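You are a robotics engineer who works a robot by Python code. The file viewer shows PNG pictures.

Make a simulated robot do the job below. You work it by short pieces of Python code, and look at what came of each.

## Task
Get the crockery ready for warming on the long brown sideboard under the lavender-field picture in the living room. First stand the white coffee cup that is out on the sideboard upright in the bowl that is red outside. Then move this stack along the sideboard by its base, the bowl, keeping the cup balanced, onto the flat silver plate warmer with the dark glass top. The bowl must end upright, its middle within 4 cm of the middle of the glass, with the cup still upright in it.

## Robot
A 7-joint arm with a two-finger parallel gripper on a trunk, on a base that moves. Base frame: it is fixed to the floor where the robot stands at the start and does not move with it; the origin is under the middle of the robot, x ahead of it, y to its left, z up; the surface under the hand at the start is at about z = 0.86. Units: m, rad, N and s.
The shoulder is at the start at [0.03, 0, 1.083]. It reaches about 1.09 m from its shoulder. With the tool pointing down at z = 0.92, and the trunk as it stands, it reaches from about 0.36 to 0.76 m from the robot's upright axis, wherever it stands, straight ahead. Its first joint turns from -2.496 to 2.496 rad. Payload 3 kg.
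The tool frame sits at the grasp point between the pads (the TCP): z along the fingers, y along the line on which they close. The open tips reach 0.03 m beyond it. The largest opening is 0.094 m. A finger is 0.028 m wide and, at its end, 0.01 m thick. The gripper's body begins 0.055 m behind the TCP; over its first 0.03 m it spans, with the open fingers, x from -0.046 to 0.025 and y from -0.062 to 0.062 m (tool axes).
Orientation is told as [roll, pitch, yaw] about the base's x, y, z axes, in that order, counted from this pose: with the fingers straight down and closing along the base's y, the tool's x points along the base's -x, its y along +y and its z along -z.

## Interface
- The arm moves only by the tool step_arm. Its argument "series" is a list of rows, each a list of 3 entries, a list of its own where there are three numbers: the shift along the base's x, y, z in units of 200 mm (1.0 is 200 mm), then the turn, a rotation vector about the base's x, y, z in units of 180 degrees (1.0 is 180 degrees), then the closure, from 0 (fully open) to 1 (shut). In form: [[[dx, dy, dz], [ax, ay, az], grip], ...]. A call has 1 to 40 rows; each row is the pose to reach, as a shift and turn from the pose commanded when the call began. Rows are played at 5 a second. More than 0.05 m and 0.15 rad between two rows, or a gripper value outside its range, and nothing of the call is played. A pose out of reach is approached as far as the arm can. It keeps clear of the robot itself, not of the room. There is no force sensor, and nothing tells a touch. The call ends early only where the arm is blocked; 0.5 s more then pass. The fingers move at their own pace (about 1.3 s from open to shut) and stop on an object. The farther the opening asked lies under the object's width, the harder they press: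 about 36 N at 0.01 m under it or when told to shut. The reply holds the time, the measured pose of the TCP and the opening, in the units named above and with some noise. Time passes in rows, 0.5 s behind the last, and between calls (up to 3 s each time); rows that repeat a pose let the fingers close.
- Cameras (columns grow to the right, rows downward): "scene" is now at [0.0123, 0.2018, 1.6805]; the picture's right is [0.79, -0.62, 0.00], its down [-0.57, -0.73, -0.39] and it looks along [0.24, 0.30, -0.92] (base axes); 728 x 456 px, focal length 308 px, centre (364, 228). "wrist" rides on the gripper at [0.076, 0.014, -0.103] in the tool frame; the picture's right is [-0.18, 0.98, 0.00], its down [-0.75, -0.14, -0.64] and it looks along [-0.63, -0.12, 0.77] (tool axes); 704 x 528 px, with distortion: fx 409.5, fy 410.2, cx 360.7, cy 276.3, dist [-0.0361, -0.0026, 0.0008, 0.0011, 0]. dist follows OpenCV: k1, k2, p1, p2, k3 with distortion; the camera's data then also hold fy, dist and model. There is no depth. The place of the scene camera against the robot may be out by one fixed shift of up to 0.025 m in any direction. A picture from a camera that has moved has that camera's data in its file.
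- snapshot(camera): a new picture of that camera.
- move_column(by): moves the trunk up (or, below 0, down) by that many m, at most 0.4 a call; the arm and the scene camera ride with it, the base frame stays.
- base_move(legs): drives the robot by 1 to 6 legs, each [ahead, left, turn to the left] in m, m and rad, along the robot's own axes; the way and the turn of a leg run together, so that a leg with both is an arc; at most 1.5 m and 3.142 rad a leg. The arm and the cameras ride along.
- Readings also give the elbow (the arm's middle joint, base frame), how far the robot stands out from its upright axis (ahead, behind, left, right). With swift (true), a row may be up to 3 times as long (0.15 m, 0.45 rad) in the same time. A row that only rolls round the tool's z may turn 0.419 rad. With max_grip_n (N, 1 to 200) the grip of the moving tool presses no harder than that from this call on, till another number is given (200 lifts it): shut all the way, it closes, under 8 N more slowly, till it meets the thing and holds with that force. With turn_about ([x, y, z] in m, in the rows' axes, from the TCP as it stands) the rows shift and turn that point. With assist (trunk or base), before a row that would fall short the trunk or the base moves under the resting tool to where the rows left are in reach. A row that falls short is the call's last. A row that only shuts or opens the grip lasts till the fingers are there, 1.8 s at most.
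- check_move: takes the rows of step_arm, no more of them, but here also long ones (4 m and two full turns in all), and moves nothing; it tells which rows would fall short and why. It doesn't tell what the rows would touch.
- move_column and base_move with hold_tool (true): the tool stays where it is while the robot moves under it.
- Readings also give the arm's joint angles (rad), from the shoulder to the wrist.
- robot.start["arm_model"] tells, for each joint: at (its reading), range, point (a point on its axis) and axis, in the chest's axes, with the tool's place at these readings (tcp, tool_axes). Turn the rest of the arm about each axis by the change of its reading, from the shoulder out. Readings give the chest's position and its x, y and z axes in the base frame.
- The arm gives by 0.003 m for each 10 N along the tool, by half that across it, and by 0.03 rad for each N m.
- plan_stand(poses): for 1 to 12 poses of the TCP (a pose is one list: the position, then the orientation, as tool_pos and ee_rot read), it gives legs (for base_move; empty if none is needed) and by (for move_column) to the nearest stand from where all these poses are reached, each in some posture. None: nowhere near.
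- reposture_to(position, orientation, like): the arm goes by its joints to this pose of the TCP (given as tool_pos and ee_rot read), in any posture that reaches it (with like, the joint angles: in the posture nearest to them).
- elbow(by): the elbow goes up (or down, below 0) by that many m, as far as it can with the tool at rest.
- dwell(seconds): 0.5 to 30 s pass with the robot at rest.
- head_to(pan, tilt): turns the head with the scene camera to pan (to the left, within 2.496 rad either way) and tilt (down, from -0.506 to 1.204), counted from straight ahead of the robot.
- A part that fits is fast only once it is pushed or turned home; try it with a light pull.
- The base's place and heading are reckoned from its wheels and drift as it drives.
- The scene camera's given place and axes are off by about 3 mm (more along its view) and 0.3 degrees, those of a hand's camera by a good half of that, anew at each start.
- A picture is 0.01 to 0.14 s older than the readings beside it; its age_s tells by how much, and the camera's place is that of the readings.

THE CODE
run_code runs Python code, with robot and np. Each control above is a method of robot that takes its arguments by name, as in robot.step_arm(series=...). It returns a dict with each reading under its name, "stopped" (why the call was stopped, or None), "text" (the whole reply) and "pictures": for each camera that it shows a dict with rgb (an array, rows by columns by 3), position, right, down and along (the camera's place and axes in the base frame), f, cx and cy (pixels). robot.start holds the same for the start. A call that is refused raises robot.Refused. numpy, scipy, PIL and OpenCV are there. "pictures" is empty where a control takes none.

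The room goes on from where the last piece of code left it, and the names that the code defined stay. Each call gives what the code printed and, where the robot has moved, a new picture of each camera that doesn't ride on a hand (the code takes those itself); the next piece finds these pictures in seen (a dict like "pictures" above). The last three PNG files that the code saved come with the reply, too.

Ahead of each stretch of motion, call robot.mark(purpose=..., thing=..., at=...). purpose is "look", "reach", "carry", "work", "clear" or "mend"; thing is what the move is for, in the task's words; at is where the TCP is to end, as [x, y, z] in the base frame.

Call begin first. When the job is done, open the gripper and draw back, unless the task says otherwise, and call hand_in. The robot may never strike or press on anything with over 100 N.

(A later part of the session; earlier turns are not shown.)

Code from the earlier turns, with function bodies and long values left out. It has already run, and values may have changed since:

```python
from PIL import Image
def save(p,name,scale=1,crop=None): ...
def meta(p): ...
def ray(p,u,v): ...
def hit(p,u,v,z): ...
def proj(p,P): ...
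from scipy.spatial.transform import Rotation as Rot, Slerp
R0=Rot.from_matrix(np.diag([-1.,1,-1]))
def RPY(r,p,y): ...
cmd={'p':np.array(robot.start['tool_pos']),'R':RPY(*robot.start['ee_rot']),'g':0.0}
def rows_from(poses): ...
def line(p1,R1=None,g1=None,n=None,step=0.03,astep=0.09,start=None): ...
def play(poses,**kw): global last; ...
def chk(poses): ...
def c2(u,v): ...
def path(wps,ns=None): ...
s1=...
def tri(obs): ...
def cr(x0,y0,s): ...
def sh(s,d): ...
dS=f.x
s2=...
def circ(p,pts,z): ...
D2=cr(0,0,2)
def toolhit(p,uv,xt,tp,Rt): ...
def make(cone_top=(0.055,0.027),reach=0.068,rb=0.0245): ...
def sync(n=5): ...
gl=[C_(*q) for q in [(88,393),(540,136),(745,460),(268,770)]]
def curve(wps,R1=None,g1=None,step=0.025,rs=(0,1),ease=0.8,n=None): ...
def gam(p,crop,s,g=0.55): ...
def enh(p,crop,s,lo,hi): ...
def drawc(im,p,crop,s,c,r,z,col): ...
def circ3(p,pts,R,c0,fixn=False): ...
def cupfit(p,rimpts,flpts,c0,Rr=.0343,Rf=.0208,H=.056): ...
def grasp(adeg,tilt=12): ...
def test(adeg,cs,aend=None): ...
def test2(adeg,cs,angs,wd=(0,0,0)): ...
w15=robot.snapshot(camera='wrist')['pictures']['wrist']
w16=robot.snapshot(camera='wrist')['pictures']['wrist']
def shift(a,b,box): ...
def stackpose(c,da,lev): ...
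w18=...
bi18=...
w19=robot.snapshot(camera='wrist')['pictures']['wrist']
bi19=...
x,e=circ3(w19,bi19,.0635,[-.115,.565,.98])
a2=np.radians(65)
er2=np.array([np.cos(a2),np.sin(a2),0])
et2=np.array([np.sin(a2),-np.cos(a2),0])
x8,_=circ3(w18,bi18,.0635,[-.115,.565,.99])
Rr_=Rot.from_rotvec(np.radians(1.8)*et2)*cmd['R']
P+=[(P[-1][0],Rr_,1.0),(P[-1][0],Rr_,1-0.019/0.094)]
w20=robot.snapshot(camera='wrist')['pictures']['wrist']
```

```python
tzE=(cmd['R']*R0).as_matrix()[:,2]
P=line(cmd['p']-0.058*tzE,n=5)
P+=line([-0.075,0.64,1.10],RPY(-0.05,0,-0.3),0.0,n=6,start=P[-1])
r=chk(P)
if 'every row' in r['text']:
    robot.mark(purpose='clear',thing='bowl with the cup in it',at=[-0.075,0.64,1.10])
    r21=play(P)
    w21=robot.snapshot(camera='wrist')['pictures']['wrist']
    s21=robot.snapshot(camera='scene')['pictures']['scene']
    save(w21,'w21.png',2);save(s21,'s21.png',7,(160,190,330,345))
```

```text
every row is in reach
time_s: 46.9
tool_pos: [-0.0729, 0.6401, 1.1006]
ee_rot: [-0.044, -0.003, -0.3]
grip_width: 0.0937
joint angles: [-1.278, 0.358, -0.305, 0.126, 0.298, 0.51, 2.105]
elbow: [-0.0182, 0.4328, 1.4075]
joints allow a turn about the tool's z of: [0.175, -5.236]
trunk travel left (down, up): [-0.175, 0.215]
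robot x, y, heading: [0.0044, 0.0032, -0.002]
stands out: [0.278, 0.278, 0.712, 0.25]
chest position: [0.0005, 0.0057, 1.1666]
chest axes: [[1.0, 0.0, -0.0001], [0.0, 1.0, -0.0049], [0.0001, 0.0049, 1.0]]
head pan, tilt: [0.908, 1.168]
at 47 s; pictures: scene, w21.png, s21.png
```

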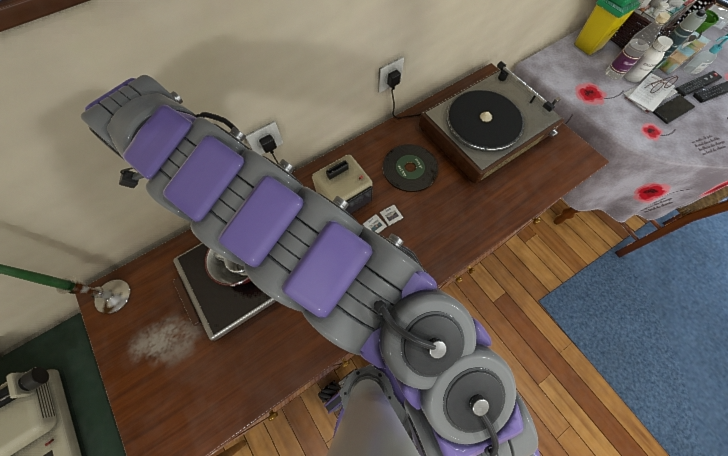

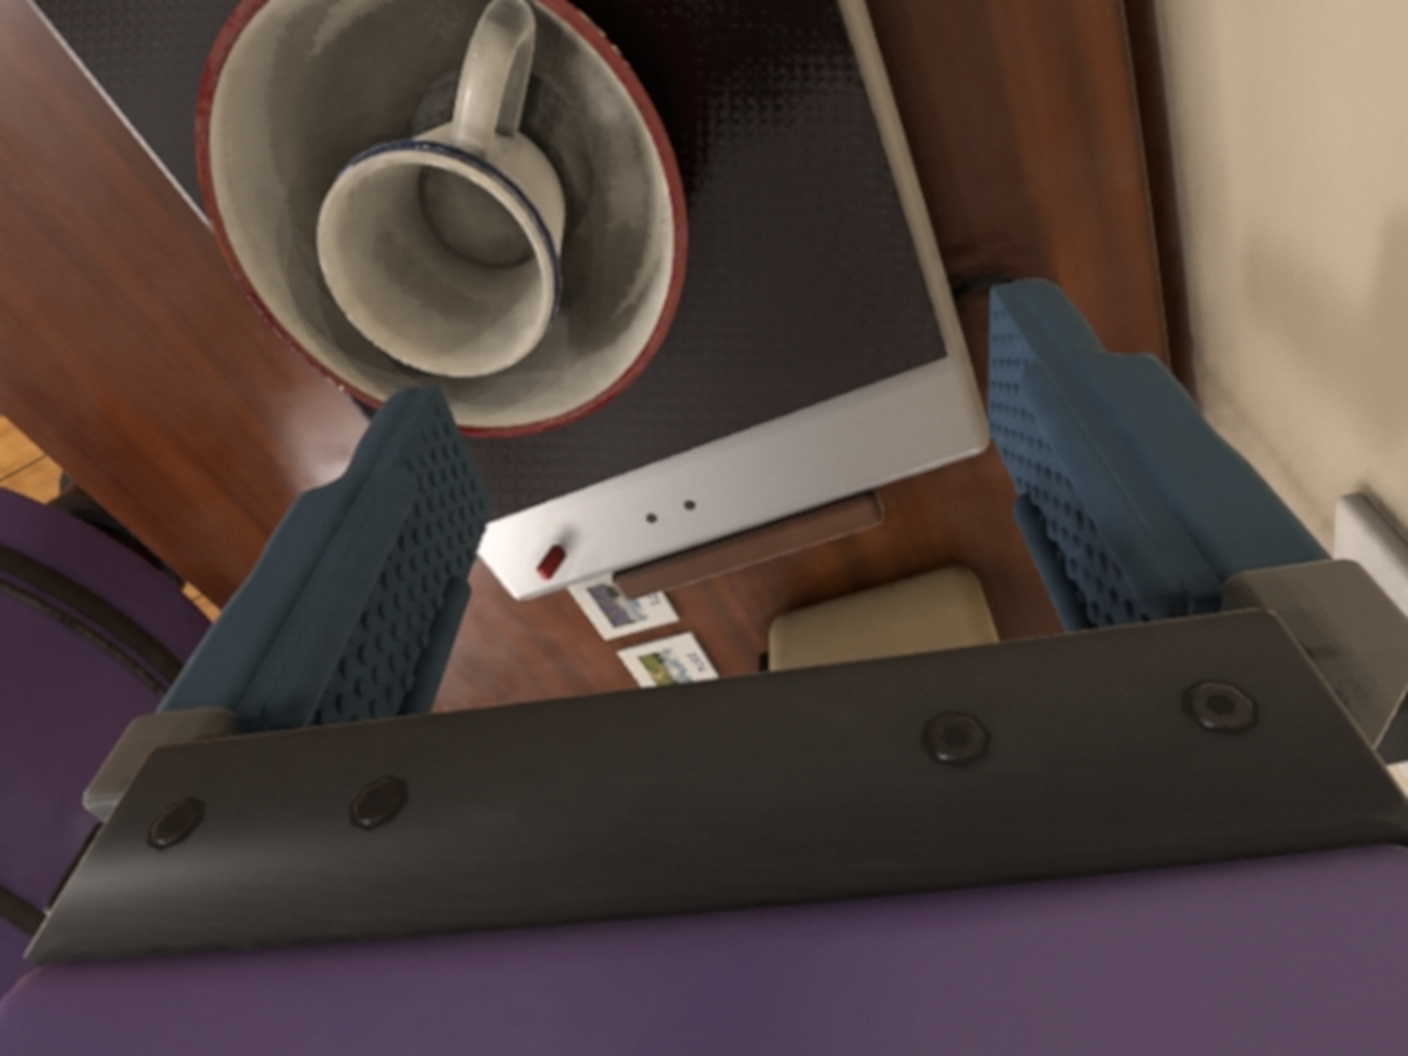

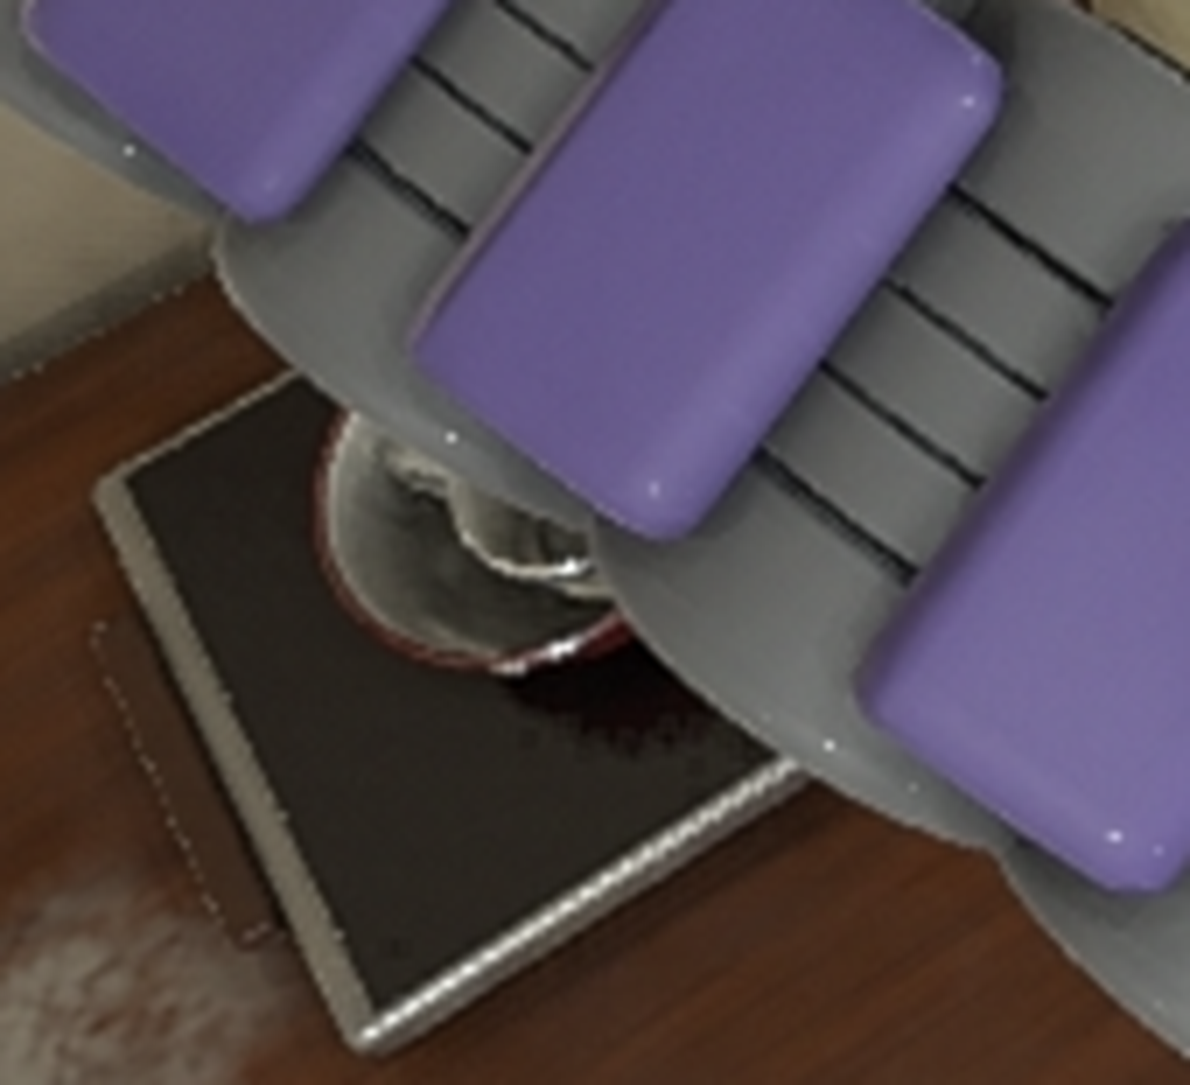

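```python
b21=[D2(*q) for q in [(240,3),(205,70),(195,150),(210,230),(262,320),(340,392),(470,437),(540,434),(620,398),(672,320),(688,235),(672,140),(630,60),(572,3)]]
x,e=circ3(w21,b21,.0679,[-.115,.567,.975]);print('bowl',x,e,'lean deg',np.degrees(np.hypot(*x[3:])),'off middle',x[:2]-np.array([-.112,.567]))
c21=[D2(*q) for q in [(317,235),(335,300),(390,355),(460,377),(520,362),(552,315),(553,260),(525,205),(475,166),(415,149),(360,162),(328,195)]]
f21=[D2(*q) for q in [(418,175),(424,215),(455,252),(500,268),(533,260)]]
xc,_,e=cupfit(w21,c21,f21,[-.105,.56,.975]);print('cup',xc,e,'lean deg',np.degrees(np.hypot(*xc[3:])),circ3(w21,c21,.0343,[-.105,.56,.975]))
J=cr(160,190,7)
print('scene bowl',circ(sh(s21,dS),[J(*q) for q in [(340,410),(313,480),(322,560),(370,630),(440,668),(520,670),(590,635)]],.975),'glass corners now',[hit(sh(s21,dS),*J(*q),.906) for q in [(128,482),(375,1008)]],'before',[hit(sh(s1,dS),*gl[i],.906) for i in (0,3)])
w22=robot.snapshot(camera='wrist')['pictures']['wrist'];print('still?',shift(w21,w22,(130,40,320,200)))
s22=robot.snapshot(camera='scene')['pictures']['scene']
a=Image.fromarray(s2['rgb']).crop((60,120,460,350)).resize((1200,690),Image.LANCZOS);b=Image.fromarray(s22['rgb']).crop((60,120,460,350)).resize((1200,690),Image.LANCZOS)
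c=Image.new('RGB',(1200,1380));c.paste(a,(0,0));c.paste(b,(0,690));c.save('a.png')
```

```text
bowl [-0.1115  0.5668  0.9765 -0.0074  0.0211] 0.00035059995469528425 lean deg 1.2818997106887262 off middle [ 0.0005 -0.0002]
cup [-0.1024  0.5557  0.9746  0.0253  0.0241] 0.0008698784212073119 lean deg 2.0012524518496138 (array([-0.1025,  0.556 ,  0.975 ,  0.0439,  0.0018]), np.float64(0.0001539364902829098))
scene bowl (array([-0.1148,  0.5649,  0.0677]), np.float64(0.0010259344156591144)) glass corners now [array([-0.2409,  0.6871,  0.906 ]), array([-0.2555,  0.4596,  0.906 ])] before [array([-0.2412,  0.6881,  0.906 ]), array([-0.2545,  0.4586,  0.906 ])]
still? ((-0.026353653213519124, 0.025336783396667784), 0.858772370715936)
at 47 s; pictures: a.png
```

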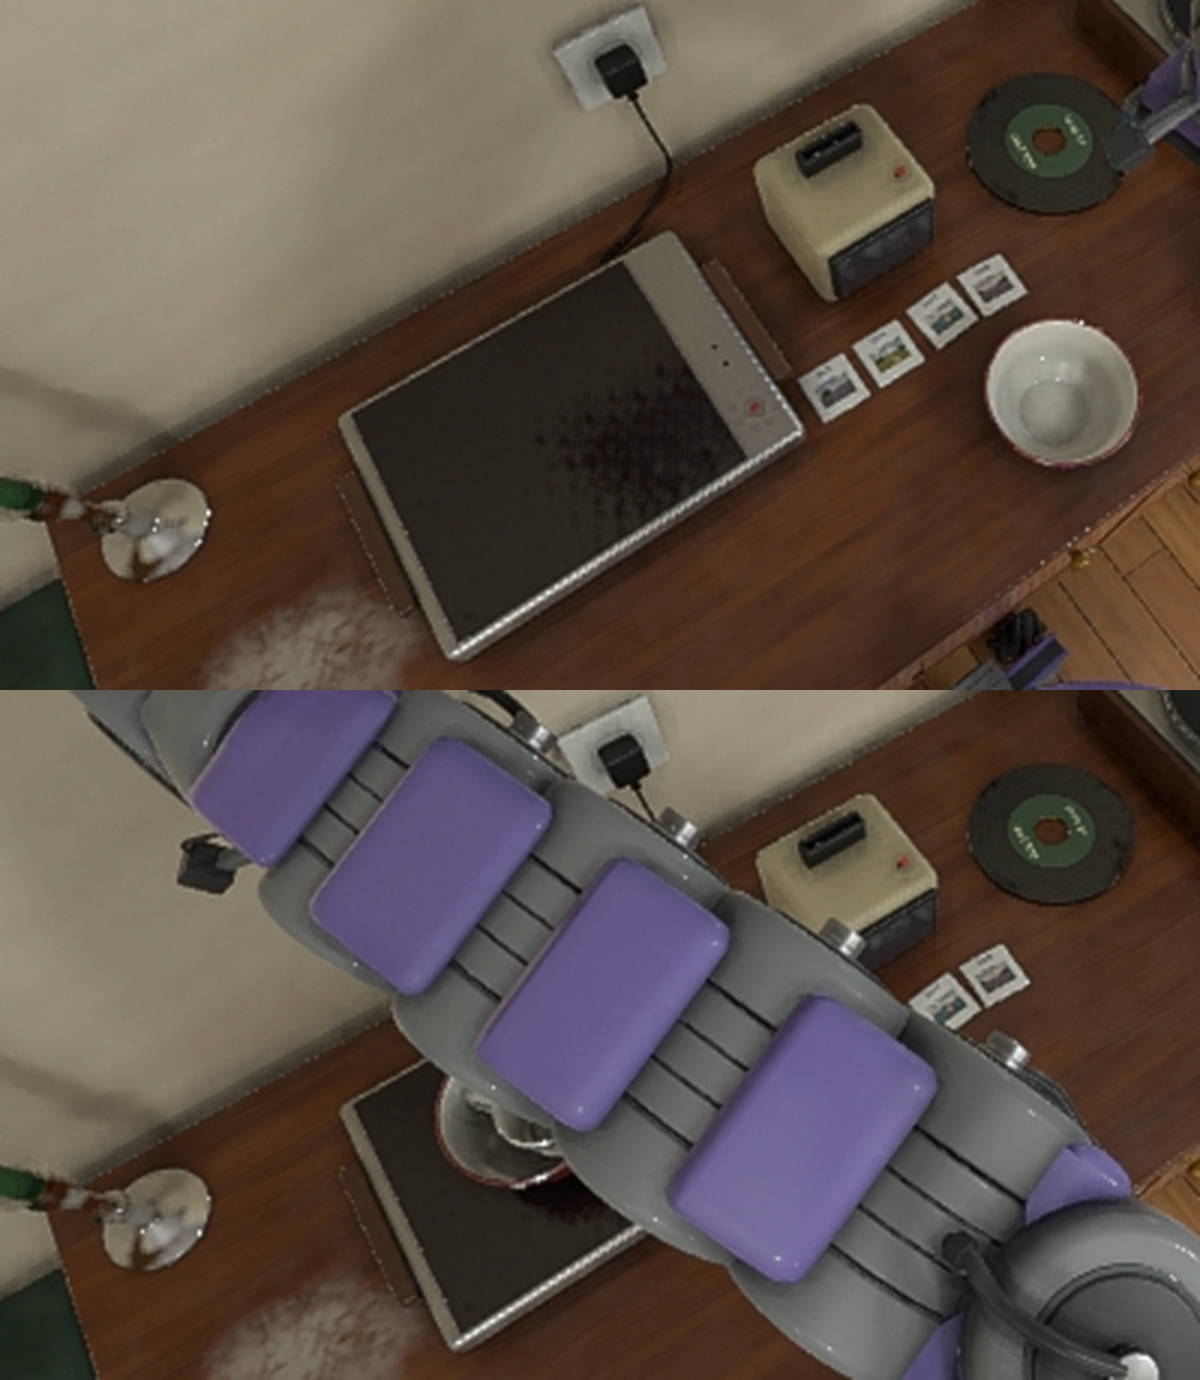

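Request:
hand_in()

```text
Handed in.
```

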